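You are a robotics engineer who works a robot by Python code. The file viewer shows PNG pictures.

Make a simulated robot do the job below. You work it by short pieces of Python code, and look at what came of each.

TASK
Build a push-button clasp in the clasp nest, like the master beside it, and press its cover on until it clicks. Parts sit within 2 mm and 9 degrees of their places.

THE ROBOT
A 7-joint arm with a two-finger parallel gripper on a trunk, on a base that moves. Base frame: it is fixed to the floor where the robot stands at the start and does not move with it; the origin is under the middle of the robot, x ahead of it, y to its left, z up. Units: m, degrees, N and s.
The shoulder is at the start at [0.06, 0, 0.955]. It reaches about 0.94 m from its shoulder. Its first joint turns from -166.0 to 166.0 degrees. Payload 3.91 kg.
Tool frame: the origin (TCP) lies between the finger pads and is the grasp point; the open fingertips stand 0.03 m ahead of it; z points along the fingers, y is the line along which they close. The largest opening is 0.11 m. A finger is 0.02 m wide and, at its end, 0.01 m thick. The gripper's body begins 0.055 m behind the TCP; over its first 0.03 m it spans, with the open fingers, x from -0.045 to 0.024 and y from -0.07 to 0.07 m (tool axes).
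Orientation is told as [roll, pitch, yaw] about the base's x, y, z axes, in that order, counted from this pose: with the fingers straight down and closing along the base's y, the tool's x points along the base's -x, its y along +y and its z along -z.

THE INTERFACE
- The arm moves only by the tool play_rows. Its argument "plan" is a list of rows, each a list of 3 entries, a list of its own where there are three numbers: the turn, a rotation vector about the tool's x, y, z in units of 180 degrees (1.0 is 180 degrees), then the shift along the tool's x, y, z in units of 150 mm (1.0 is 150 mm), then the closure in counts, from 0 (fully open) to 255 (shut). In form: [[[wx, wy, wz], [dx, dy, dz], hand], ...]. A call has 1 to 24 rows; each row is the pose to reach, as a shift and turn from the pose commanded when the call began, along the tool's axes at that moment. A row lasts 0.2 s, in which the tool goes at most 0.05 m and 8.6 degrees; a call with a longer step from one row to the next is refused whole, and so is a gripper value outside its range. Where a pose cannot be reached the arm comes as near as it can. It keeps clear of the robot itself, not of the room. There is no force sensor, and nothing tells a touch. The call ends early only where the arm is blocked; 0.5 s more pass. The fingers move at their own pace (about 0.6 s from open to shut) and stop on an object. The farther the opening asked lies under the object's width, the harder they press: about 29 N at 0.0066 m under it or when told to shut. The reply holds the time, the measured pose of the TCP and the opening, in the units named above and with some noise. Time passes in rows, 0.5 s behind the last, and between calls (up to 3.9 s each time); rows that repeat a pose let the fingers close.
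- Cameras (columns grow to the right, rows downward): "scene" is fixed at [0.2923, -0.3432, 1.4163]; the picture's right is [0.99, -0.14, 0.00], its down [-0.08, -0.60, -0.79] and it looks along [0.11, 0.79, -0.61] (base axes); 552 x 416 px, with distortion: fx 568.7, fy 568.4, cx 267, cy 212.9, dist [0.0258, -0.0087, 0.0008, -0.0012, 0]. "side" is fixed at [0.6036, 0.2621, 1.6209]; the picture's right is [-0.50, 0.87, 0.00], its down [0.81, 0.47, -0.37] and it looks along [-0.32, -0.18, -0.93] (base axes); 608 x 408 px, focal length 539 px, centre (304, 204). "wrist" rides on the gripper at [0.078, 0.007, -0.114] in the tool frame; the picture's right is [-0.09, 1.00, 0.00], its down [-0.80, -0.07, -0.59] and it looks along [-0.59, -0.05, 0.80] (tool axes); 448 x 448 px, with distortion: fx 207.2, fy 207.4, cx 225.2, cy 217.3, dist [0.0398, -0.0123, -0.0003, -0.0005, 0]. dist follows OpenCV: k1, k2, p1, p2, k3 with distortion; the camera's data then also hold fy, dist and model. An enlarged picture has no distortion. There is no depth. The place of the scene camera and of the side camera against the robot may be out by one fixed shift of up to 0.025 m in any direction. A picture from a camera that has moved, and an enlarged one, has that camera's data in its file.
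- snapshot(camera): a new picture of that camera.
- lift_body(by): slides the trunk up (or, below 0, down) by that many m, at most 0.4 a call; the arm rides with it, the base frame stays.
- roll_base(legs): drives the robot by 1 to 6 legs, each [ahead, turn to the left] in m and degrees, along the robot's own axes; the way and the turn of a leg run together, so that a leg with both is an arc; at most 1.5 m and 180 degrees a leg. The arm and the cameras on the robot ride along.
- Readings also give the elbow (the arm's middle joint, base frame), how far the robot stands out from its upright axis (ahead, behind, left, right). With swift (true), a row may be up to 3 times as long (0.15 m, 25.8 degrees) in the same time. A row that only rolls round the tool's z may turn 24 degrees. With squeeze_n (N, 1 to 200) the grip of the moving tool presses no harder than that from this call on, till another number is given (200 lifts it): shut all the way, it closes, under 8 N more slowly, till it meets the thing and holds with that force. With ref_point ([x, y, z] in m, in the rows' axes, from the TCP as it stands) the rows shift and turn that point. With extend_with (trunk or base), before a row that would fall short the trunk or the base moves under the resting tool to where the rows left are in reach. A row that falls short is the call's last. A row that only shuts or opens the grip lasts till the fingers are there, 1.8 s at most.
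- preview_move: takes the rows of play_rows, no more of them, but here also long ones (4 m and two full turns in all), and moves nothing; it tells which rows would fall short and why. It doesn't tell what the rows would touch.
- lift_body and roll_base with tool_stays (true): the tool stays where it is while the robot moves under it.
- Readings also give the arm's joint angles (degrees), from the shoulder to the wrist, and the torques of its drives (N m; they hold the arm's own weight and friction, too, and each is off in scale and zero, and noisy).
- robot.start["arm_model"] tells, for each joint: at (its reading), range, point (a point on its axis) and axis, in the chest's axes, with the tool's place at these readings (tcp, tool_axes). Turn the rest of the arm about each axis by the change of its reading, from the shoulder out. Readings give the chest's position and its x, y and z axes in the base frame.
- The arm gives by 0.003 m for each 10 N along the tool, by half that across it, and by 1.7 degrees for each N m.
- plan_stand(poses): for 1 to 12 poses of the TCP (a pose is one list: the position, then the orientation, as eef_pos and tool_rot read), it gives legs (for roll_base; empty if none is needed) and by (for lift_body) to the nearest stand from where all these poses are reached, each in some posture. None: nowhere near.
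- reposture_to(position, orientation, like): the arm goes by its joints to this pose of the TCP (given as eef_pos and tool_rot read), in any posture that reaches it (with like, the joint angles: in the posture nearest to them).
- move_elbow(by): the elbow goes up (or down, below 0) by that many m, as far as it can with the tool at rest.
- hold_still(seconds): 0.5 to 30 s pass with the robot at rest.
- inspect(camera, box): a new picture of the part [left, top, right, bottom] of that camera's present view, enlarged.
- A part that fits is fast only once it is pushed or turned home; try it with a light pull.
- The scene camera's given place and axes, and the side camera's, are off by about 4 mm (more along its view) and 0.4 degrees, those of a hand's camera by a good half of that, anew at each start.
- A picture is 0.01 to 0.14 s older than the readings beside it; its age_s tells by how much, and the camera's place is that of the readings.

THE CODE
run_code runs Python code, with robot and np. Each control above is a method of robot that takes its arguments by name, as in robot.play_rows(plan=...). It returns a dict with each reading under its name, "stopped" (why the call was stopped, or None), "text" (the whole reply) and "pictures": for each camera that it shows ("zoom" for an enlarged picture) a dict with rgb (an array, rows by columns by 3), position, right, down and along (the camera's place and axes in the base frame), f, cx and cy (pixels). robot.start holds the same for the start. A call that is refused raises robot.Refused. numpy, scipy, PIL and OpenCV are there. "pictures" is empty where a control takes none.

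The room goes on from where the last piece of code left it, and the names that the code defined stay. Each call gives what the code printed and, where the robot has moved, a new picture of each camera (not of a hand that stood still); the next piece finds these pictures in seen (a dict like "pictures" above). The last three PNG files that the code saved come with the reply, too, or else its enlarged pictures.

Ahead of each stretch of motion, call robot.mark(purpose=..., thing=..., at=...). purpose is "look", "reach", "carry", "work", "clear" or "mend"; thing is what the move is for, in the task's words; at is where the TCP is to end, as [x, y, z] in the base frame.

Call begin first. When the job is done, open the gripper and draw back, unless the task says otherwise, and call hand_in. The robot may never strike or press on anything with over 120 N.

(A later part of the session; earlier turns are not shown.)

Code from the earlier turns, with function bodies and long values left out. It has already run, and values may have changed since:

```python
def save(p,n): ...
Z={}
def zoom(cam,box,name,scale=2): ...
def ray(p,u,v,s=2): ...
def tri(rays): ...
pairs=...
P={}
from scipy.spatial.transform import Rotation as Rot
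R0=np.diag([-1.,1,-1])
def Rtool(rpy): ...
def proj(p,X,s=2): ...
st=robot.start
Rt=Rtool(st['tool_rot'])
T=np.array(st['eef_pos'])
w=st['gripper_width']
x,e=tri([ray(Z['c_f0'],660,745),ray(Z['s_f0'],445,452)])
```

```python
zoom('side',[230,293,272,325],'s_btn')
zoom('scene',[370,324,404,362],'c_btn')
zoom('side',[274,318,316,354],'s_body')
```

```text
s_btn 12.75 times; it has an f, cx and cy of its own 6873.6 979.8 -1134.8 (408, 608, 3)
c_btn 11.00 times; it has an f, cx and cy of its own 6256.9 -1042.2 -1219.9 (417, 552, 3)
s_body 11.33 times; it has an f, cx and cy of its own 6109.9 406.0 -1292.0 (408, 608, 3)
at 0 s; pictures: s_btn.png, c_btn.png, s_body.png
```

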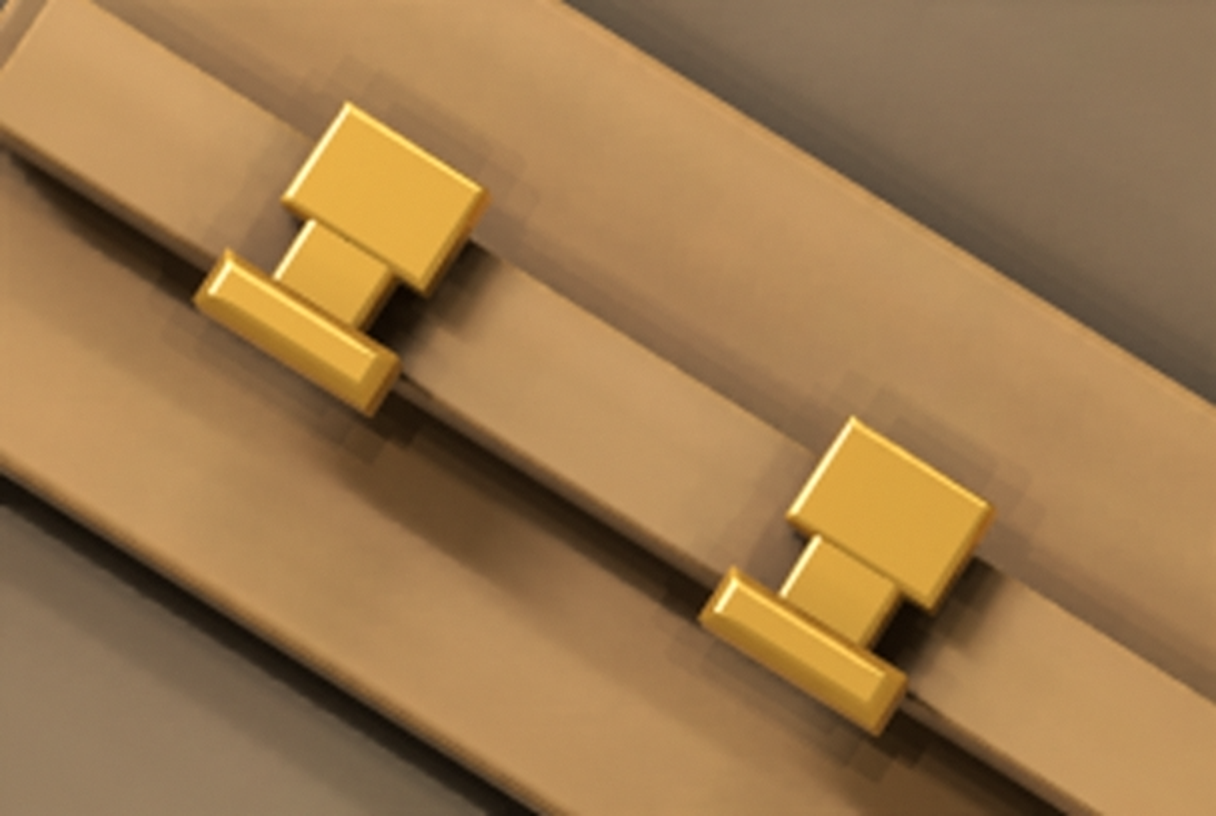

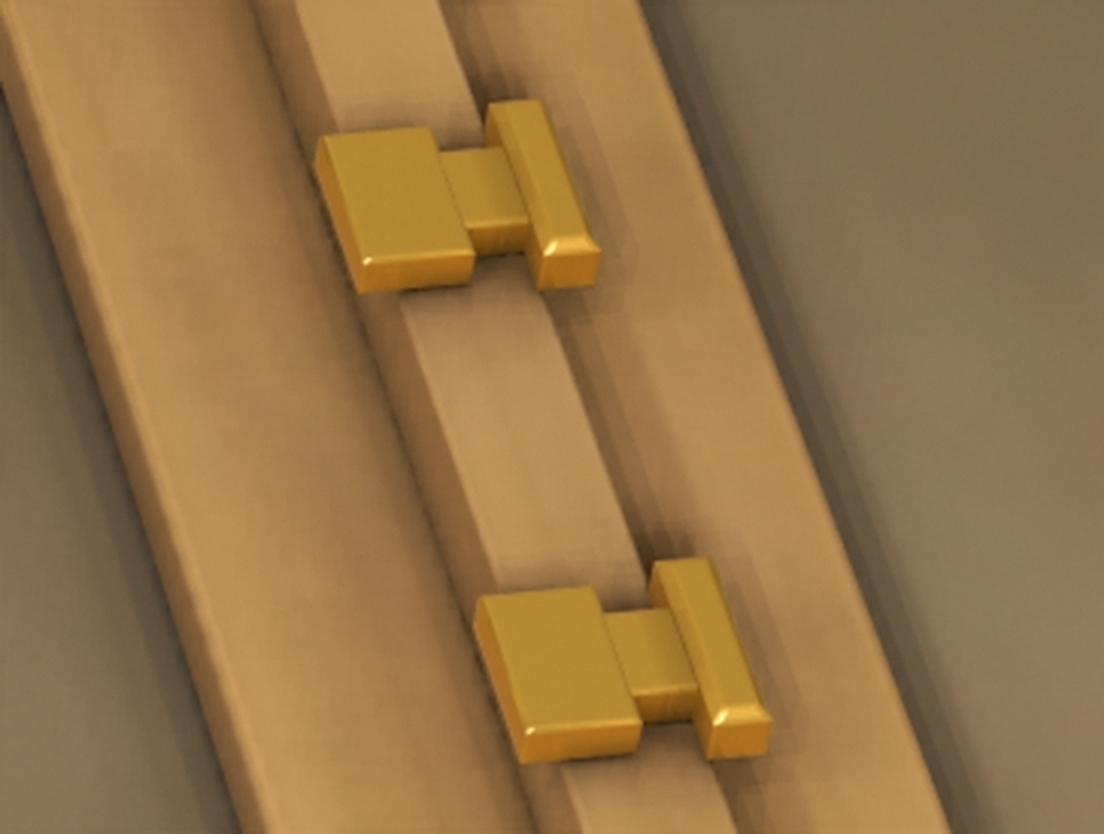

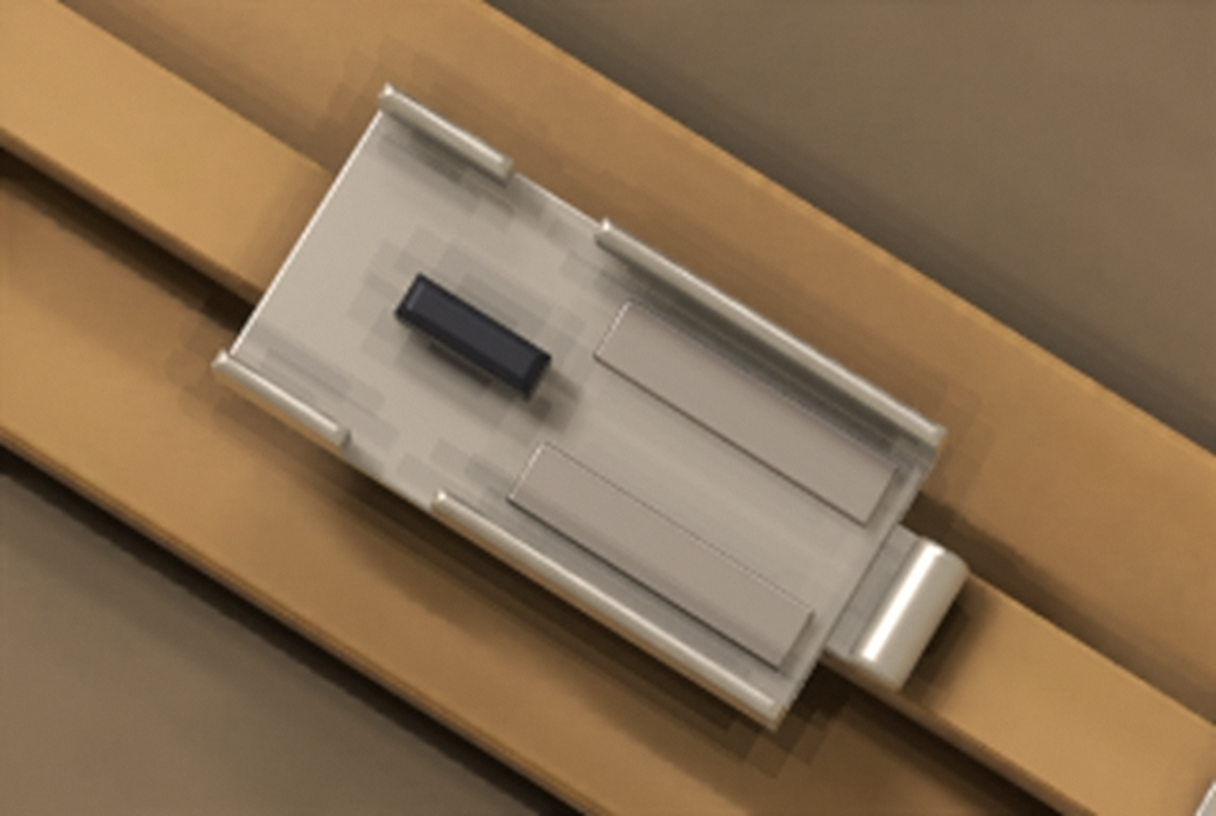

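```python
def onz(p,u,v,z,s=2):
    o,d=ray(p,u,v,s);return o+d*(z-o[2])/d[2]
RL=Rot.from_euler('z',-1.4,degrees=True).as_matrix()
def loc(X,O): return (RL.T@(X-O))*1000
def T2(a,u,v,b,u2,v2): return tri([ray(Z[a],u,v),ray(Z[b],u2,v2)])[0]
np.set_printoptions(precision=2)
print('button2');O=T2('s_btn',853,418,'c_btn',366,263)
for n,a in dict(f_mm=(853,418,366,263),f_mp=(995,510,321,137),f_pp=(932,603,430,128),f_pm=(788,515,473,253),st_m=(817,538,469,227),st_p=(897,590,440,152),cap_mm=(737,574,550,241),cap_pm=(712,610,587,237),cap_pp=(873,707,541,101),cap_mp=(895,675,495,103)).items():
    print(n,loc(T2('s_btn',a[0],a[1],'c_btn',a[2],a[3]),O))
# vertical extents on the -y faces
def ony(p,u,v,X0):
    o,d=ray(p,u,v);n=RL[:,1];return o+d*((X0-o)@n)/(d@n)
for uv in[(361,294),(470,283),(366,263)]: print('foot face',loc(ony(Z['c_btn'],*uv,O),O))
for uv in[(540,289),(594,285),(599,250),(542,255),(550,241)]: print('cap face',loc(ony(Z['c_btn'],*uv,O+RL@np.array([0,-0.0012,0])),O))
for uv in[(478,254),(525,250),(470,228)]: print('stem face',loc(ony(Z['c_btn'],*uv,O+RL@np.array([0,0.002,0])),O))
for uv in [(733,566),(698,618),(877,737),(908,683)]: print('cap side',loc(onz(Z['s_btn'],*uv,O[2]-0.0005),O))
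print('body');O=(P['b--']+P['b+-']+P['b++']+P['b-+'])/4
for uv in [(387,84),(379,101),(514,162),(604,219),(596,238),(946,430),(212,363),(222,351),(349,431),(441,491),(431,505),(775,722)]: print('wall',uv,loc(onz(Z['s_body'],*uv,O[2]-0.0004),O))
for n,a in dict(blk1=(420,283,580,524),blk2=(407,308,609,520),blk3=(527,383,574,415),blk4=(541,360,534,417)).items():
    print(n,loc(T2('s_body',a[0],a[1],'c_body',a[2],a[3]),O))
for uv in [(418,273),(394,314),(529,400),(551,358)]: print('blk',uv,loc(onz(Z['s_body'],*uv,O[2]-0.002),O))
for uv in [(899,524),(824,650),(970,570),(897,690)]: print('tab',uv,loc(onz(Z['s_body'],*uv,O[2]-0.0035),O))
F=O+RL@np.array([0,-0.021,0])
for uv in [(450,704),(794,672),(475,682),(777,655),(461,634),(481,633),(785,603),(805,601)]: print('front',uv,loc(ony(Z['c_body'],*uv,F),O))
print('nest');O=(P['n--']+P['n+-']+P['n++']+P['n-+'])/4
for uv in [(504,227),(416,376),(829,417),(806,456),(763,532),(739,571),(912,518),(867,594),(440,101),(272,385),(808,703),(970,413),(403,166),(313,318),(936,476),(843,634)]: print(uv,loc(onz(Z['s_nest'],*uv,O[2]-0.0005),O))
F=O+RL@np.array([0,0.0215,0])
for uv in [(409,169),(448,166),(414,157),(443,155),(524,160),(563,156)]: print('stop',uv,loc(ony(Z['c_nest'],*uv,F),O))
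print('master');O=(P['m--']+P['m+-']+P['m++']+P['m-+'])/4
for n,a in dict(c1=(554,179,409,421),c2=(545,195,431,419),c3=(407,393,677,394),c4=(399,408,697,391),c5=(480,457,680,311),c6=(634,226,393,338)).items():
    print(n,loc(T2('s_master',a[0],a[1],'c_master',a[2],a[3]),O))
F=O+RL@np.array([0,-0.0218,0])
for uv in [(461,468),(459,500),(468,499),(470,505),(662,488),(678,480),(680,447),(483,494),(482,474)]: print('front',uv,loc(ony(Z['c_master'],*uv,F),O))
print('cover');O=(P['c--']+P['c+-']+P['c++']+P['c-+'])/4
F=O+RL@np.array([0,-0.0218,0])
for uv in [(443,528),(439,567),(450,566),(455,535),(665,547),(678,546),(682,510)]: print('front',uv,loc(ony(Z['c_cover'],*uv,F),O))
for k in['c--','c+-','c++','c-+']:print(loc(P[k],O))
np.set_printoptions(precision=4)
```

```text
button2
f_mm [0. 0. 0.]
f_mp [0.05 9.9  0.  ]
f_pp [6.59 9.67 0.29]
f_pm [ 6.6  -0.11  0.14]
st_m [6.89 1.98 0.06]
st_p [6.84 7.64 0.31]
cap_mm [11.08 -0.6   1.2 ]
cap_pm [13.45 -0.64  1.25]
cap_pp [13.47 10.14  1.34]
cap_mp [10.99 10.32  1.14]
foot face [ 0.32 -0.   -2.98]
foot face [ 7.09 -0.   -2.9 ]
foot face [ 0.29 -0.   -0.15]
cap face [11.06 -1.2  -2.58]
cap face [14.43 -1.2  -2.67]
cap face [14.31 -1.2   0.53]
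cap face [10.77 -1.2   0.56]
cap face [11.11 -1.2   1.78]
stem face [ 8.13  2.   -2.72]
stem face [11.07  2.   -2.75]
stem face [ 7.32  2.   -0.23]
cap side [10.4  -1.21 -0.5 ]
cap side [13.92 -1.29 -0.5 ]
cap side [14.23 11.15 -0.5 ]
cap side [10.74 10.99 -0.5 ]
body
wall (387, 84) [-10.32 -20.87  -0.4 ]
wall (379, 101) [ -9.14 -20.73  -0.4 ]
wall (514, 162) [-10.37 -11.33  -0.4 ]
wall (604, 219) [-10.32  -4.54  -0.4 ]
wall (596, 238) [-9.04 -4.35 -0.4 ]
wall (946, 430) [-10.43  20.86  -0.4 ]
wall (212, 363) [ 10.3  -21.01  -0.4 ]
wall (222, 351) [  9.33 -20.87  -0.4 ]
wall (349, 431) [  9.34 -11.34  -0.4 ]
wall (441, 491) [ 9.45 -4.4  -0.4 ]
wall (431, 505) [10.51 -4.48 -0.4 ]
wall (775, 722) [10.52 21.01 -0.4 ]
blk1 [ -0.83 -12.52  -1.16]
blk2 [  0.95 -12.4   -1.14]
blk3 [ 1.06 -3.49 -1.32]
blk4 [-0.98 -3.36 -1.53]
blk (418, 273) [ -1.45 -13.02  -2.  ]
blk (394, 314) [  1.52 -12.95  -2.  ]
blk (529, 400) [ 1.59 -2.79 -2.  ]
blk (551, 358) [-1.36 -2.98 -2.  ]
tab (899, 524) [-4.26 21.15 -3.5 ]
tab (824, 650) [ 4.85 21.15 -3.5 ]
tab (970, 570) [-4.17 26.46 -3.5 ]
tab (897, 690) [ 4.55 26.36 -3.5 ]
front (450, 704) [-10.38 -21.    -6.56]
front (794, 672) [ 10.7  -21.    -6.42]
front (475, 682) [ -9.05 -21.    -4.81]
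front (777, 655) [  9.45 -21.    -4.79]
front (461, 634) [-10.38 -21.    -0.49]
front (481, 633) [ -9.15 -21.    -0.56]
front (785, 603) [  9.38 -21.    -0.28]
front (805, 601) [ 10.6  -21.    -0.26]
nest
(504, 227) [ -9.97 -21.48  -0.5 ]
(416, 376) [ 10.38 -21.43  -0.5 ]
(829, 417) [-10.11  21.16  -0.5 ]
(806, 456) [-4.81 21.09 -0.5 ]
(763, 532) [ 5.35 21.12 -0.5 ]
(739, 571) [10.64 20.95 -0.5 ]
(912, 518) [-4.87 34.78 -0.5 ]
(867, 594) [ 5.37 34.57 -0.5 ]
(440, 101) [-19.05 -35.23  -0.5 ]
(272, 385) [ 19.87 -34.95  -0.5 ]
(808, 703) [19.59 34.79 -0.5 ]
(970, 413) [-18.92  34.67  -0.5 ]
(403, 166) [-10.12 -35.03  -0.5 ]
(313, 318) [ 10.72 -34.89  -0.5 ]
(936, 476) [-10.52  34.82  -0.5 ]
(843, 634) [10.75 34.43 -0.5 ]
stop (409, 169) [-10.82  21.5   -0.36]
stop (448, 166) [-5.54 21.5  -0.38]
stop (414, 157) [-10.19  21.5    1.75]
stop (443, 155) [-6.27 21.5   1.7 ]
stop (524, 160) [ 4.78 21.5  -0.39]
stop (563, 156) [10.08 21.5  -0.23]
master
c1 [-15.87 -13.26  -2.72]
c2 [-13.6  -13.17  -2.74]
c3 [ 13.67 -13.56  -2.05]
c4 [ 15.75 -13.41  -1.94]
c5 [15.94 -2.72 -1.53]
c6 [-15.78  -2.54  -2.01]
front (461, 468) [-12.   -21.8   -0.29]
front (459, 500) [-11.98 -21.8   -5.75]
front (468, 499) [-11.   -21.8   -5.73]
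front (470, 505) [-10.73 -21.8   -6.8 ]
front (662, 488) [ 10.41 -21.8   -7.05]
front (678, 480) [ 12.11 -21.8   -5.93]
front (680, 447) [ 11.97 -21.8   -0.29]
front (483, 494) [ -9.38 -21.8   -5.11]
front (482, 474) [ -9.65 -21.8   -1.66]
cover
front (443, 528) [-11.94 -21.8   -0.2 ]
front (439, 567) [-11.82 -21.8   -5.5 ]
front (450, 566) [-10.72 -21.8   -5.48]
front (455, 535) [-10.63 -21.8   -1.29]
front (665, 547) [ 10.84 -21.8   -5.33]
front (678, 546) [ 12.15 -21.8   -5.34]
front (682, 510) [ 11.98 -21.8   -0.44]
[-11.84 -21.79  -0.26]
[ 11.78 -21.85  -0.31]
[11.93 21.86  0.35]
[-11.88  21.79   0.22]
at 0 s; pictures: none, as the robot has not moved
```

```python
for i in range(4):
    r=robot.snapshot(camera='wrist');p=r['pictures']['wrist'];print(list(r.keys()),r['text'],p['position'],p['along'],p['right'])
Tc=np.array([0.221,0.3475,1.092]);Rc=Rtool([0,0,0])
def mkrows(poses,Tc,Rc):
    rows=[]
    for T,R,g in poses:
        rv=Rot.from_matrix(Rc.T@R).as_rotvec()/np.pi
        rows.append([rv.tolist(),(Rc.T@(np.array(T)-Tc)/0.15).tolist(),int(round(g))])
    return rows
for yaw in(-91.4,88.6):
    r=robot.preview_move(plan=mkrows([([0.43,0.243,0.96],Rtool([0,0,yaw]),0),([0.527,0.195,0.845],Rtool([0,0,yaw]),0),([0.428,0.243,0.86],Rtool([0,0,yaw]),0),([0.54,0.14,0.845],Rtool([0,0,0]),0),([0.43,0.243,0.89],Rtool([0,0,90]),0),([0.405,0.235,0.86],Rtool([0,0,178.6]),0)],Tc,Rc));print(r['text'])
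```

```text
['stopped', 'text', 'taken', 'pictures'] taken [0.1435 0.3546 1.2058] [ 0.5926 -0.0515 -0.8039] [0.0875 0.9961 0.0007]
['stopped', 'text', 'taken', 'pictures'] taken [0.1435 0.3546 1.2058] [ 0.5926 -0.0515 -0.8039] [0.0875 0.9961 0.0007]
['stopped', 'text', 'taken', 'pictures'] taken [0.1435 0.3546 1.2058] [ 0.5926 -0.0515 -0.8039] [0.0875 0.9961 0.0007]
['stopped', 'text', 'taken', 'pictures'] taken [0.1435 0.3546 1.2058] [ 0.5926 -0.0515 -0.8039] [0.0875 0.9961 0.0007]
every row is in reach
every row is in reach
at 0 s; pictures: scene, wrist, side
```

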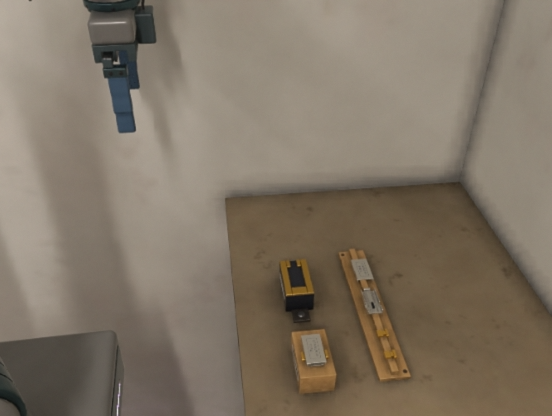

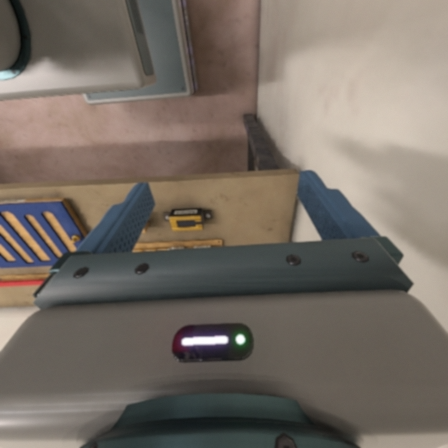

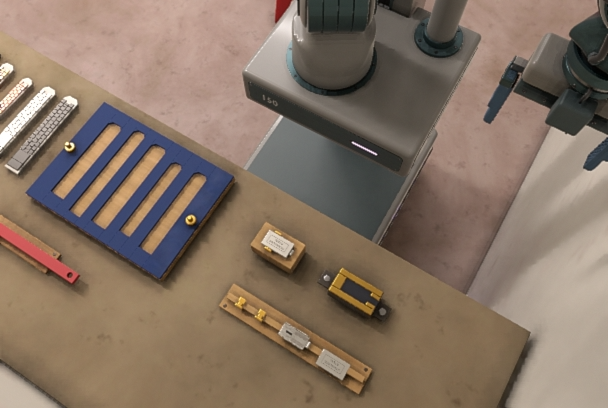

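```python
cmd=dict(T=np.array([0.221,0.3475,1.092]),yaw=0.0,g=0)
def cnt(w): return int(round(np.clip(255*(1-w/0.1102),0,255)))
LOG=[]
def play(poses,**kw):
    "poses: list of (T,yaw,g), tool vertical"
    Rc=Rtool([0,0,cmd['yaw']]);rows=[]
    for T,yaw,g in poses:
        rows.append([[0.,0.,-(yaw-cmd['yaw'])/180.],(Rc.T@(np.array(T)-cmd['T'])/0.15).tolist(),int(round(g))])
    r=robot.play_rows(plan=rows,**kw)
    cmd.update(T=np.array(poses[-1][0],float),yaw=poses[-1][1],g=poses[-1][2])
    LOG.append((dict(cmd),r));globals()['last']=r
    print('cmd',cmd['T'],cmd['yaw'],'| t',r['time_s'],'pos',r['eef_pos'],'rot',r['tool_rot'],'w',r['gripper_width'],'stopped',r['stopped'])
    print('  j',r['joint angles'],'tq',r['joint torques'])
    return r
def seg(T0,y0,g0,T1,y1,g1,n,ease=True):
    out=[]
    for i in range(1,n+1):
        s=i/n
        if ease: s=0.5*s+0.5*(3*s*s-2*s**3)
        out.append((np.array(T0)*(1-s)+np.array(T1)*s,y0*(1-s)+y1*s,g0*(1-s)+g1*s))
    return out
def goto(T,yaw=None,g=None,n=None,**kw):
    yaw=cmd['yaw'] if yaw is None else yaw; g=cmd['g'] if g is None else g
    if n is None: n=int(max(1,np.ceil(np.linalg.norm(np.array(T)-cmd['T'])/0.038),np.ceil(abs(yaw-cmd['yaw'])/6.7)))
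    return play(seg(cmd['T'],cmd['yaw'],cmd['g'],T,yaw,g,n),**kw)
robot.mark(purpose='reach',thing='clasp body',at=[0.527,0.195,0.845])
r=goto([0.44,0.238,0.935],-91.4,cnt(0.036))
print(r['text']);print({k:v for k,v in r['pictures']['wrist'].items() if k!='rgb'} if 'wrist' in r['pictures'] else r['pictures'].keys())
```

```text
cmd [0.44  0.238 0.935] -91.4 | t 3.2 pos [0.4408, 0.2384, 0.9352] rot [-0.4, 0.1, -91.3] w 0.036 stopped None
  j [-19.9, 16.5, 14.3, 109.1, -4.6, 55.1, 127.5] tq [0.62, -13.29, 0.94, -7.61, -0.04, -0.18, -0.01]
time_s: 3.2
eef_pos: [0.4408, 0.2384, 0.9352]
tool_rot: [-0.4, 0.1, -91.3]
gripper_width: 0.036
joint angles: [-19.9, 16.5, 14.3, 109.1, -4.6, 55.1, 127.5]
joint torques: [0.62, -13.29, 0.94, -7.61, -0.04, -0.18, -0.01]
elbow: [0.1925, 0.057, 1.3084]
joints allow a turn about the tool's z of: [50.0, -350.0]
trunk travel left (down, up): [-0.4, 0.21]
robot x, y, heading: [-0.0005, -0.0006, -0.1]
stands out: [0.5, 0.25, 0.341, 0.258]
chest position: [-0.0003, -0.0001, 0.9554]
chest axes: [[1.0, 0.0, 0.0], [0.0, 1.0, -0.0002], [0.0, 0.0002, 1.0]]
dict_keys([])
at 3 s; pictures: scene, wrist, side
```

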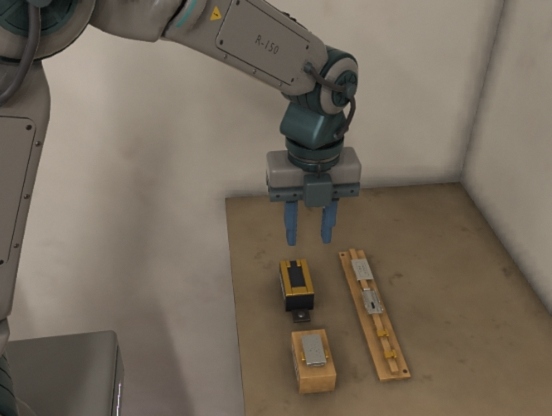

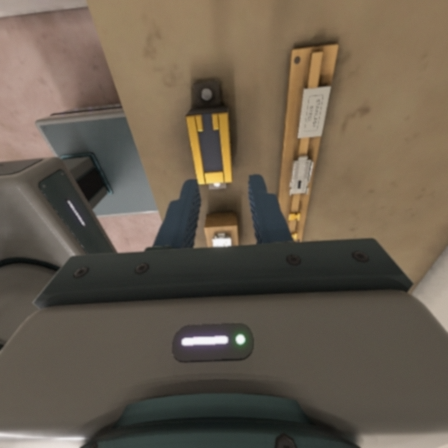

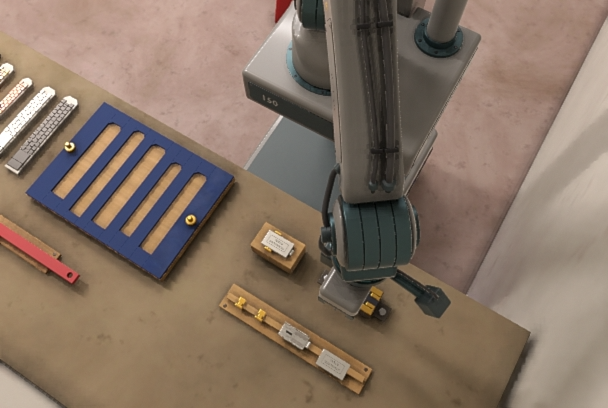

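```python
zoom('wrist',[150,75,280,205],'w1_nest')
zoom('wrist',[250,35,380,205],'w1_rail')
zoom('scene',[275,190,350,255],'c1_f')
print({k:v for k,v in Z['w1_nest'].items() if k!='rgb'})
print({k:v for k,v in seen['wrist'].items() if k!='rgb'})
```

```text
w1_nest 3.46 times; it has an f, cx and cy of its own 717.2 258.8 487.1 (448, 448, 3)
w1_rail 2.70 times; it has an f, cx and cy of its own 559.7 -14.5 480.5 (448, 448, 3)
c1_f 6.41 times; it has an f, cx and cy of its own 3645.9 -16.1 147.0 (417, 552, 3)
{'position': array([0.4497, 0.3161, 1.0484]), 'right': array([ 0.994 , -0.1098, -0.004 ]), 'down': array([-0.0859, -0.7993,  0.5947]), 'along': array([-0.0684, -0.5907, -0.804 ]), 'f': 717.2, 'cx': 258.8, 'cy': 487.1, 'age_s': 0.042}
{'position': array([0.4497, 0.3161, 1.0484]), 'right': array([ 0.994 , -0.1098, -0.004 ]), 'down': array([-0.0859, -0.7993,  0.5947]), 'along': array([-0.0684, -0.5907, -0.804 ]), 'f': 207.2, 'cx': 225.2, 'cy': 217.3, 'fy': 207.4, 'dist': array([ 0.0398, -0.0123, -0.0003, -0.0005,  0.    ]), 'model': 'radial', 'age_s': 0.042}
at 3 s; pictures: w1_nest.png, w1_rail.png, c1_f.png
```

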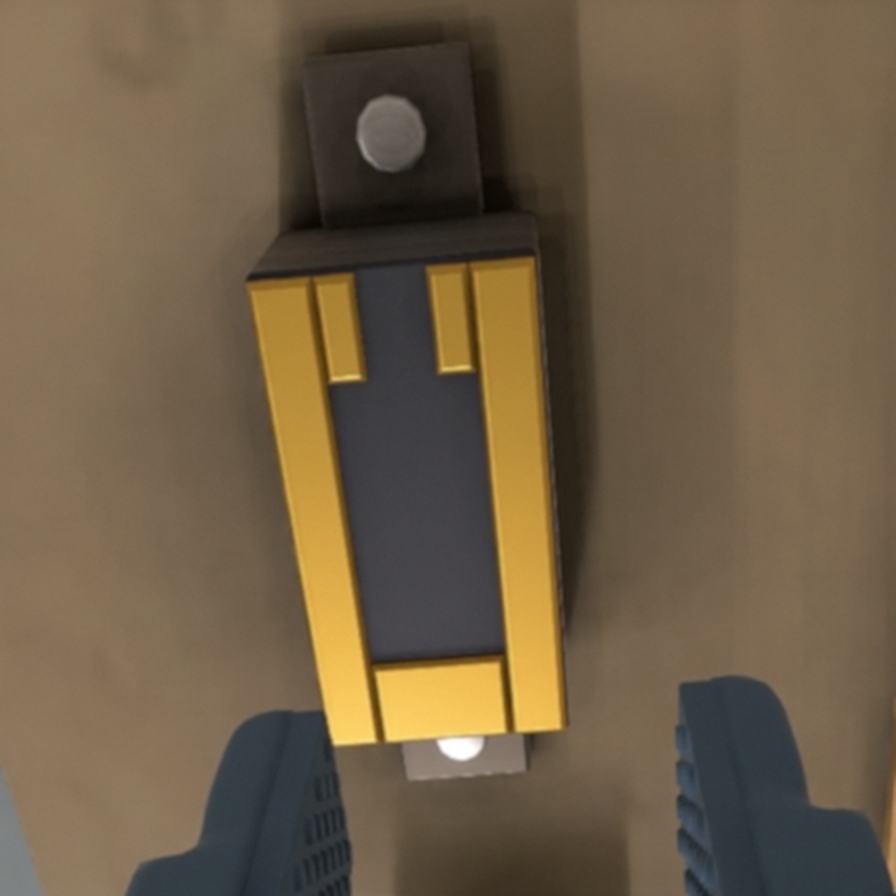

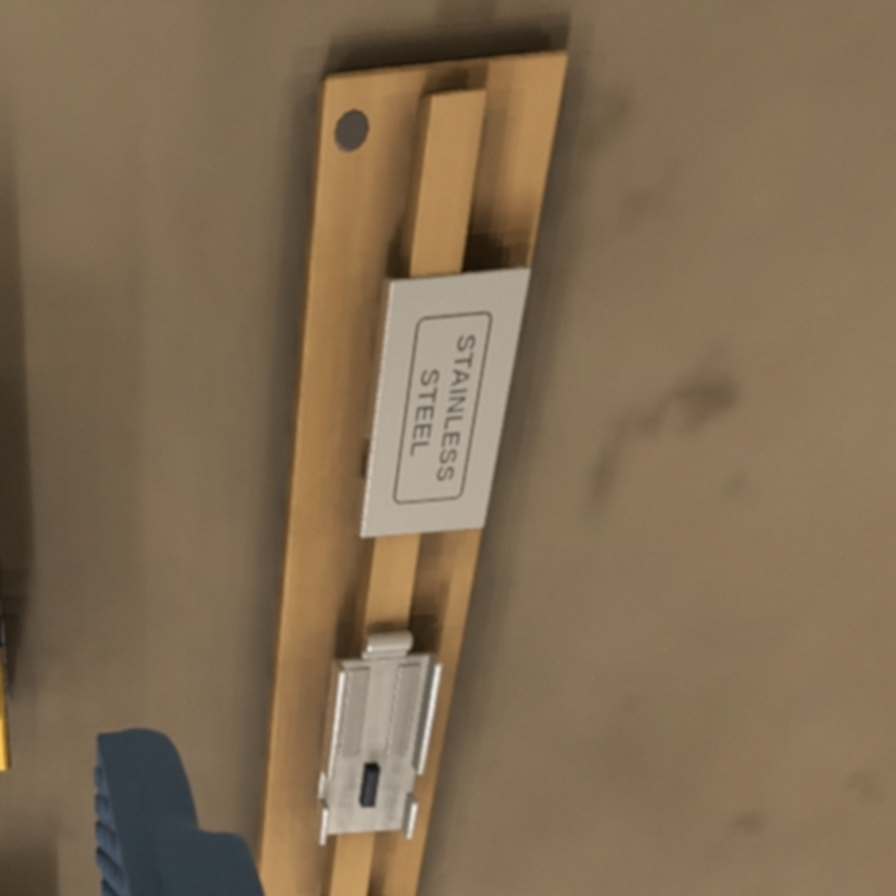

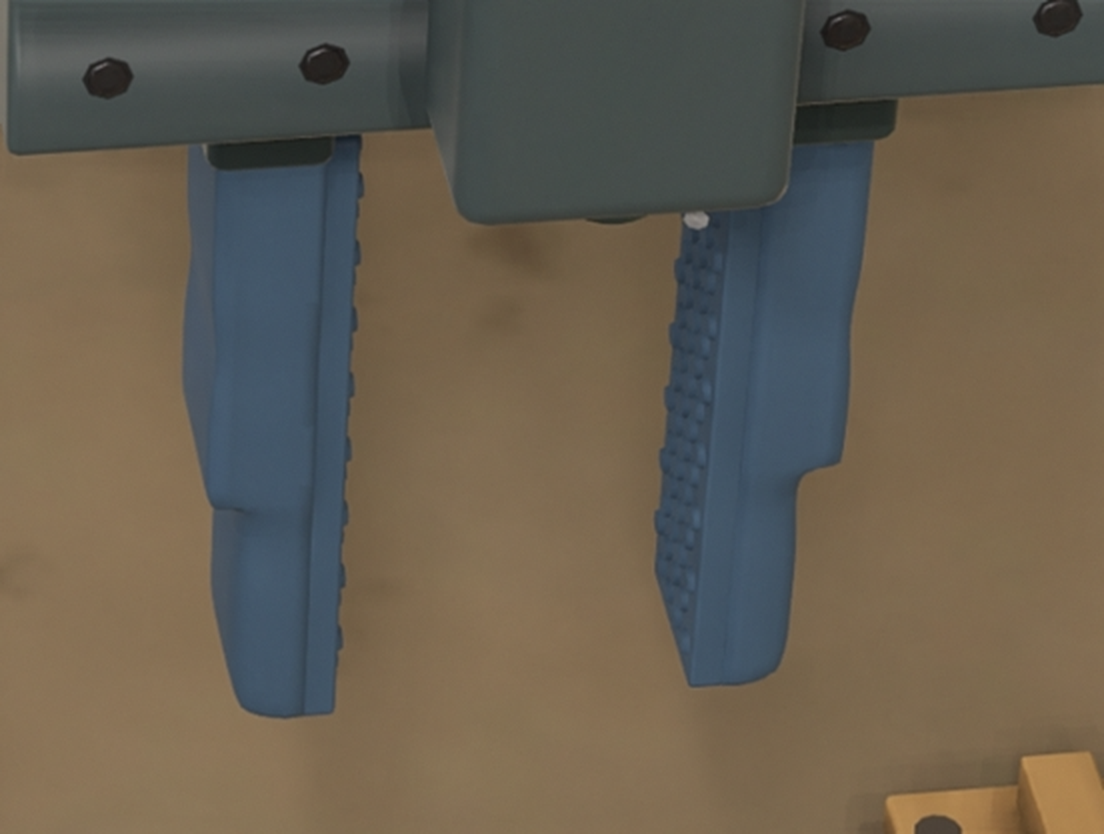

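```python
from scipy.optimize import least_squares
def camR(p):
    M=np.c_[p['right'],p['down'],p['along']];U,_,V=np.linalg.svd(M);return U@V
w0=robot.start['pictures']['wrist']
Mr=R0.T@camR(w0); Mp=np.array([0.0777,0.0069,-0.1137])
def toolpose(p):
    R=camR(p)@Mr.T; return np.array(p['position'])-R@Mp,R
def kind(n): return {'s':'side','c':'scene','w':'wrist'}[n[0]]
CAL={'scene':np.r_[0.01,0,-0.012,0,0,0],'side':np.r_[0.01,0,-0.012,0,0,0],'wrist':np.zeros(6)}
def cam(n,cal=None):
    cal=cal or CAL;p=Z[n];c=cal[kind(n)];R=camR(p);o=np.array(p['position'])
    if kind(n)=='wrist': return o+R@c[:3],R@Rot.from_rotvec(c[3:]).as_matrix()
    return o+c[:3],R@Rot.from_rotvec(c[3:]).as_matrix()
def pj(n,X,cal=None,s=2):
    o,R=cam(n,cal);p=Z[n];Y=(np.atleast_2d(X)-o)@R
    return (np.c_[Y[:,0]/Y[:,2]*p['f']+p['cx'],Y[:,1]/Y[:,2]*p['f']+p['cy']]+0.5)*s-0.5
def ry(n,u,v,s=2):
    o,R=cam(n);p=Z[n];u=(u+0.5)/s-0.5;v=(v+0.5)/s-0.5
    d=R@np.array([(u-p['cx'])/p['f'],(v-p['cy'])/p['f'],1]);return o,d/np.linalg.norm(d)
OBS=[]
for k,(a,u,v,b,u2,v2) in pairs.items():
    sg=4 if k[0]=='n' or k=='bolt' else 2
    OBS+=[(k,a,u,v,sg),(k,b,u2,v2,sg)]
OBS+=[('n-+','w1_nest',248,281,3),('n++','w1_nest',535,256,3),('n+-','w1_nest',568,728,3),('n--','w1_nest',333,745,3),
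('bolt2','s_nest',961,657,2),('bolt2','w1_nest',391,133,2),
('c-+','w1_rail',388,280,1.5),('c++','w1_rail',529,267,1.5),('c+-','w1_rail',484,527,1.5),('c--','w1_rail',362,537,1.5),('scr','w1_rail',351,130,1.5),('rail-+','w1_rail',426,95,2),('rail++','w1_rail',486,90,2),
('b--','w1_rail',323,842,2),('b+-','w1_rail',411,836,2),('b++','w1_rail',439,664,2),('b-+','w1_rail',343,672,2),
('n-+','w_f0',346,467,2),('n++','w_f0',352,515,2),('n+-','w_f0',247,520,2),('n--','w_f0',236,472,2),('scr','w_f0',409,558,1.5),('bolt2','w_f0',371,468,1.5)]
# finger corners: (zoom, wrist zoom giving the tool pose, width, sx, sy, u, v, sigma)
FOBS=[('c_f0','w_f0',0.1102,-1,1,690,331,3),('s_f0','w_f0',0.1102,-1,1,1058,740,2),('s_f0','w_f0',0.1102,-1,-1,476,465,2),
('w_f0','w_f0',0.1102,1,1,692,315,2),('w_f0','w_f0',0.1102,1,-1,163,353,2),('w_f0','w_f0',0.1102,-1,-1,188,428,2),('w_f0','w_f0',0.1102,-1,1,682,395,2),
('w1_nest','w1_nest',0.036,1,1,679,684,2),('w1_nest','w1_nest',0.036,1,-1,325,711,2),
('c1_f','w1_nest',0.036,-1,-1,333,713,2),('c1_f','w1_nest',0.036,-1,1,691,686,2),('c1_f','w1_nest',0.036,1,1,656,572,3)]
LEVEL=[['c--','c+-','c++','c-+'],['m--','m+-','m++','m-+'],['mb--','mb+-','mb++','mb-+'],['n--','n+-','n++','n-+'],['k1--','k2--','k1-+','k2-+'],['b--','b+-','b++','b-+'],['bolt','bolt2']]
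FG=np.array([0,0,0.03,0.01,0.0005])
def BA(verbose=True):
    global FG,L
    names=sorted({o[0] for o in OBS});idx={k:i for i,k in enumerate(names)}
    X0=np.array([tri([ry(o[1],o[2],o[3]) for o in OBS if o[0]==k])[0] for k in names])
    def unpack(x): return {'scene':x[:6],'side':x[6:12],'wrist':x[12:18]},x[18:23],x[23:].reshape(-1,3)
    def res(x,det=False):
        cal,fg,X=unpack(x);r=[];D=[]
        for k,n,u,v,sg in OBS:
            e=pj(n,X[idx[k]],cal)[0]-[u,v];r+=list(e/sg);D.append((k,n,e))
        for n,wn,w,sx,sy,u,v,sg in FOBS:
            T,R=toolpose(Z[wn]);e=pj(n,T+R@np.array([fg[0]+sx*fg[3],fg[1]+sy*(w/2+fg[4]),fg[2]]),cal)[0]-[u,v];r+=list(e/sg);D.append((('f',sx,sy),n,e))
        for g in LEVEL:
            z=np.array([X[idx[k],2] for k in g]);r+=list((z-z.mean())/0.0002)
        r+=list((cal['scene'][:3]-cal['side'][:3])/0.006)+list(cal['scene'][:3]/0.02)+list(cal['scene'][3:]/0.007)+list(cal['side'][3:]/0.007)+list(cal['wrist'][:3]/0.003)+list(cal['wrist'][3:]/0.004)
        r+=list((fg-[0,0,0.03,0.01,0.0005])/[0.0005,0.0005,0.001,0.0005,0.0007])
        return D if det else np.array(r)
    s=least_squares(res,np.r_[CAL['scene'],CAL['side'],CAL['wrist'],FG,X0.ravel()],x_scale=0.001,loss='soft_l1')
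    cal,FG,X=unpack(s.x);CAL.update(cal);L={k:X[idx[k]] for k in names}
    C=np.linalg.inv(s.jac.T@s.jac);sd=np.sqrt(np.diag(C))
    print('cost',s.cost,len(s.fun));print(CAL,'FG',FG,'sd',sd[18:23])
    if verbose:
        for k,n,e in res(s.x,True):
            if np.abs(e).max()>3: print('big',k,n,e.round(1))
        for k in names: print(k,L[k],sd[23+3*idx[k]:26+3*idx[k]])
BA()
print(toolpose(Z['w1_nest']))
```

```text
cost 18.470066877019427 235
{'scene': array([ 0.013 ,  0.0086, -0.0097, -0.0082, -0.0024, -0.0008]), 'side': array([ 0.0106,  0.0039, -0.0102,  0.0032, -0.0027, -0.0015]), 'wrist': array([ 0.0009, -0.0009,  0.0035, -0.0008,  0.0024, -0.0038])} FG [-0.0001  0.0003  0.0297  0.0095  0.0009] sd [0.0004 0.0005 0.001  0.0002 0.0001]
big n++ c_nest [3.1 0.7]
big rail-+ w1_rail [ 6.3 -0.3]
b++ [0.5366 0.2164 0.8212] [0.0007 0.0006 0.0011]
b+- [0.5357 0.1751 0.8212] [0.0007 0.0006 0.0011]
b-+ [0.5169 0.2168 0.8213] [0.0006 0.0005 0.0011]
b-- [0.516  0.1756 0.8212] [0.0006 0.0005 0.0011]
bolt [0.4263 0.1952 0.808 ] [0.0006 0.0006 0.0013]
bolt2 [0.4285 0.2912 0.808 ] [0.0005 0.0005 0.0014]
c++ [0.5444 0.2856 0.8152] [0.0007 0.0006 0.0012]
c+- [0.5434 0.2418 0.8153] [0.0007 0.0006 0.0012]
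c-+ [0.5206 0.2861 0.8152] [0.0007 0.0006 0.0012]
c-- [0.5198 0.2424 0.8153] [0.0007 0.0005 0.0012]
k1-+ [0.5175 0.1093 0.8179] [0.0007 0.0006 0.0011]
k1-- [0.5172 0.0994 0.8179] [0.0007 0.0006 0.0011]
k2-+ [0.5183 0.1442 0.8179] [0.0007 0.0006 0.0011]
k2-- [0.5178 0.1345 0.8179] [0.0007 0.0006 0.0011]
m++ [0.4366 0.13   0.8408] [0.0005 0.0005 0.0011]
m+- [0.4358 0.0864 0.8408] [0.0006 0.0005 0.0011]
m-+ [0.413  0.1304 0.8408] [0.0005 0.0004 0.0011]
m-- [0.4121 0.087  0.8408] [0.0005 0.0005 0.0011]
mb++ [0.4466 0.1435 0.8323] [0.0005 0.0005 0.0011]
mb+- [0.4453 0.0725 0.8323] [0.0006 0.0005 0.0011]
mb-+ [0.4034 0.1444 0.8322] [0.0005 0.0004 0.0011]
mb-- [0.4019 0.0731 0.8322] [0.0005 0.0005 0.0011]
mbf+- [0.4453 0.0723 0.8012] [0.0006 0.0006 0.0012]
n++ [0.4476 0.2777 0.8334] [0.0006 0.0005 0.0012]
n+- [0.4462 0.2078 0.8334] [0.0006 0.0005 0.0012]
n-+ [0.4089 0.2787 0.8334] [0.0005 0.0005 0.0012]
n-- [0.4073 0.2087 0.8334] [0.0005 0.0005 0.0012]
rail++ [0.5331 0.3113 0.8144] [0.0007 0.0006 0.0013]
rail-+ [0.5246 0.3117 0.8141] [0.0007 0.0006 0.0013]
scr [0.5139 0.3082 0.8066] [0.0007 0.0006 0.0013]
(array([0.4405, 0.2387, 0.9347]), array([[ 0.0224,  0.9997, -0.0046],
       [ 0.9997, -0.0224,  0.0007],
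       [ 0.0006, -0.0046, -1.    ]]))
at 3 s; pictures: none, as the robot has not moved
```

```python
r=goto([0.526,0.1995,0.860],-91.3,cnt(0.032),n=4)
zoom('wrist',[170,125,280,235],'w2')
zoom('scene',[340,255,410,335],'c2')
print(toolpose(Z['w2']))
```

```text
cmd [0.526  0.1995 0.86  ] -91.3 | t 4.7 pos [0.5251, 0.2002, 0.86] rot [-0.2, -0.1, -91.2] w 0.032 stopped None
  j [-15.3, 29.7, 10.6, 101.9, -6.9, 49.2, 120.2] tq [1.06, -17.54, 1.29, -7.16, 0.01, -0.19, -0.01]
w2 4.08 times; it has an f, cx and cy of its own 846.3 224.7 374.9 (448, 448, 3)
c2 5.22 times; it has an f, cx and cy of its own 2969.6 -287.7 -219.7 (417, 552, 3)
(array([0.5247, 0.1991, 0.8611]), array([[ 0.0198,  0.9998, -0.0057],
       [ 0.9998, -0.0198, -0.0018],
       [-0.0019, -0.0057, -1.    ]]))
at 5 s; pictures: scene, wrist, side, w2.png, c2.png
```

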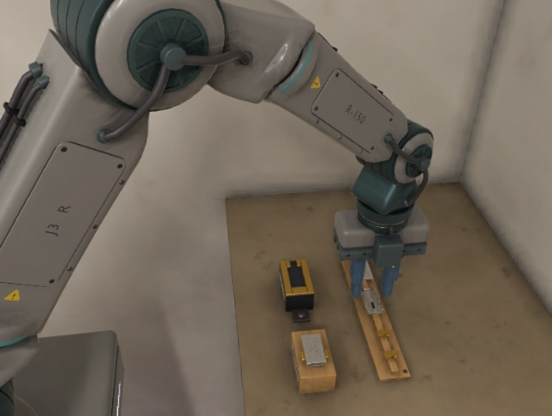

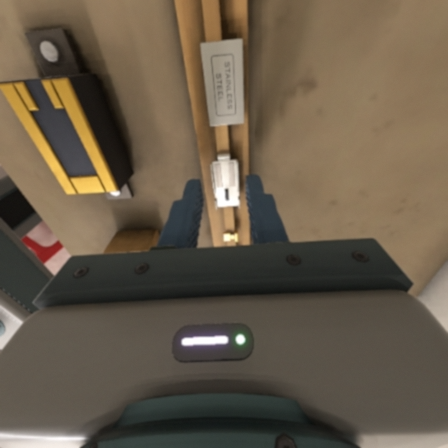

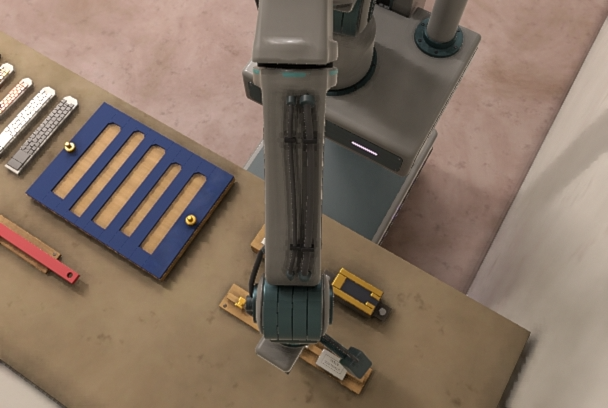

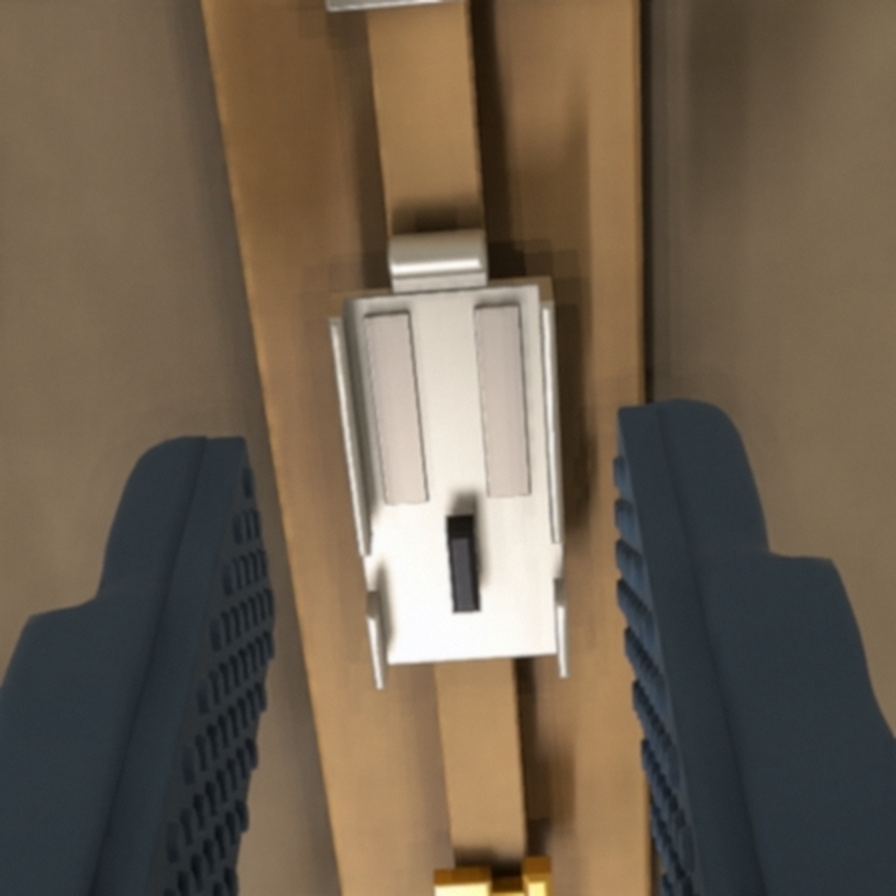

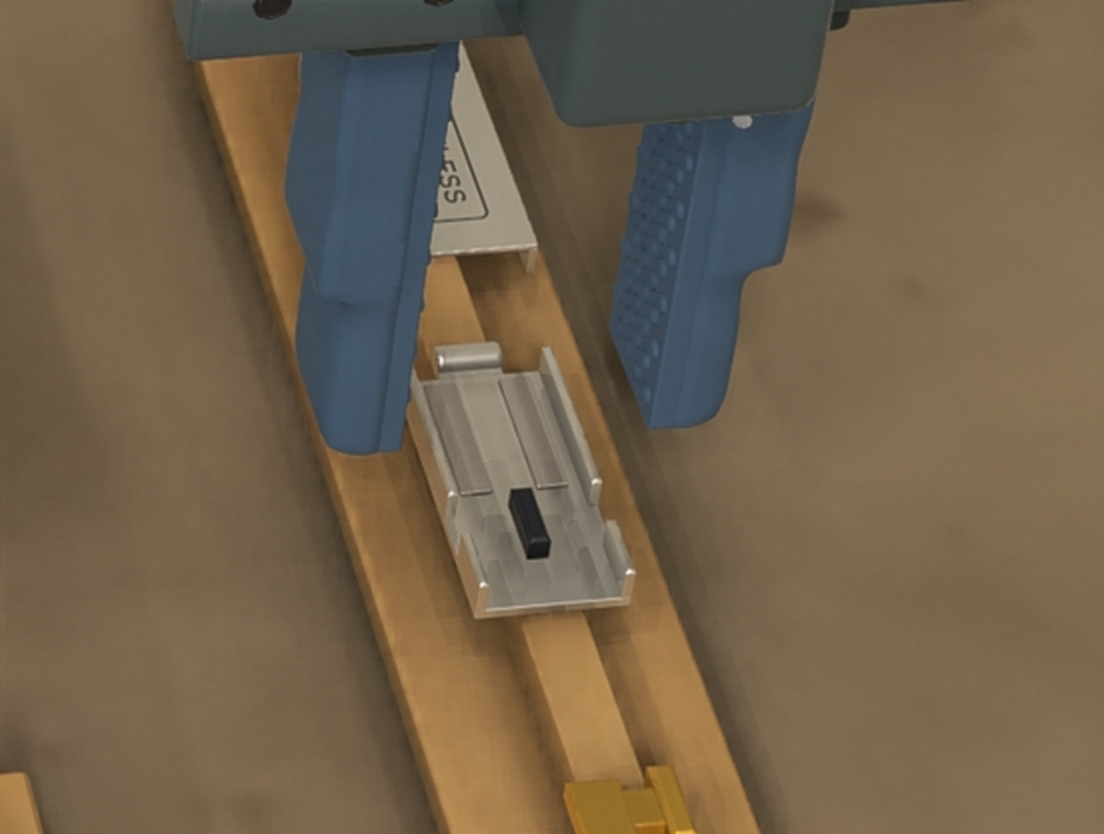

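```python
zoom('wrist',[170,30,275,135],'w2_cov')
zoom('wrist',[0,20,180,200],'w2_nest')
```

```text
w2_cov 4.30 times; it has an f, cx and cy of its own 891.0 235.2 792.0 (448, 448, 3)
w2_nest 2.56 times; it has an f, cx and cy of its own 529.7 559.3 490.5 (448, 448, 3)
at 5 s; pictures: w2_cov.png, w2_nest.png
```

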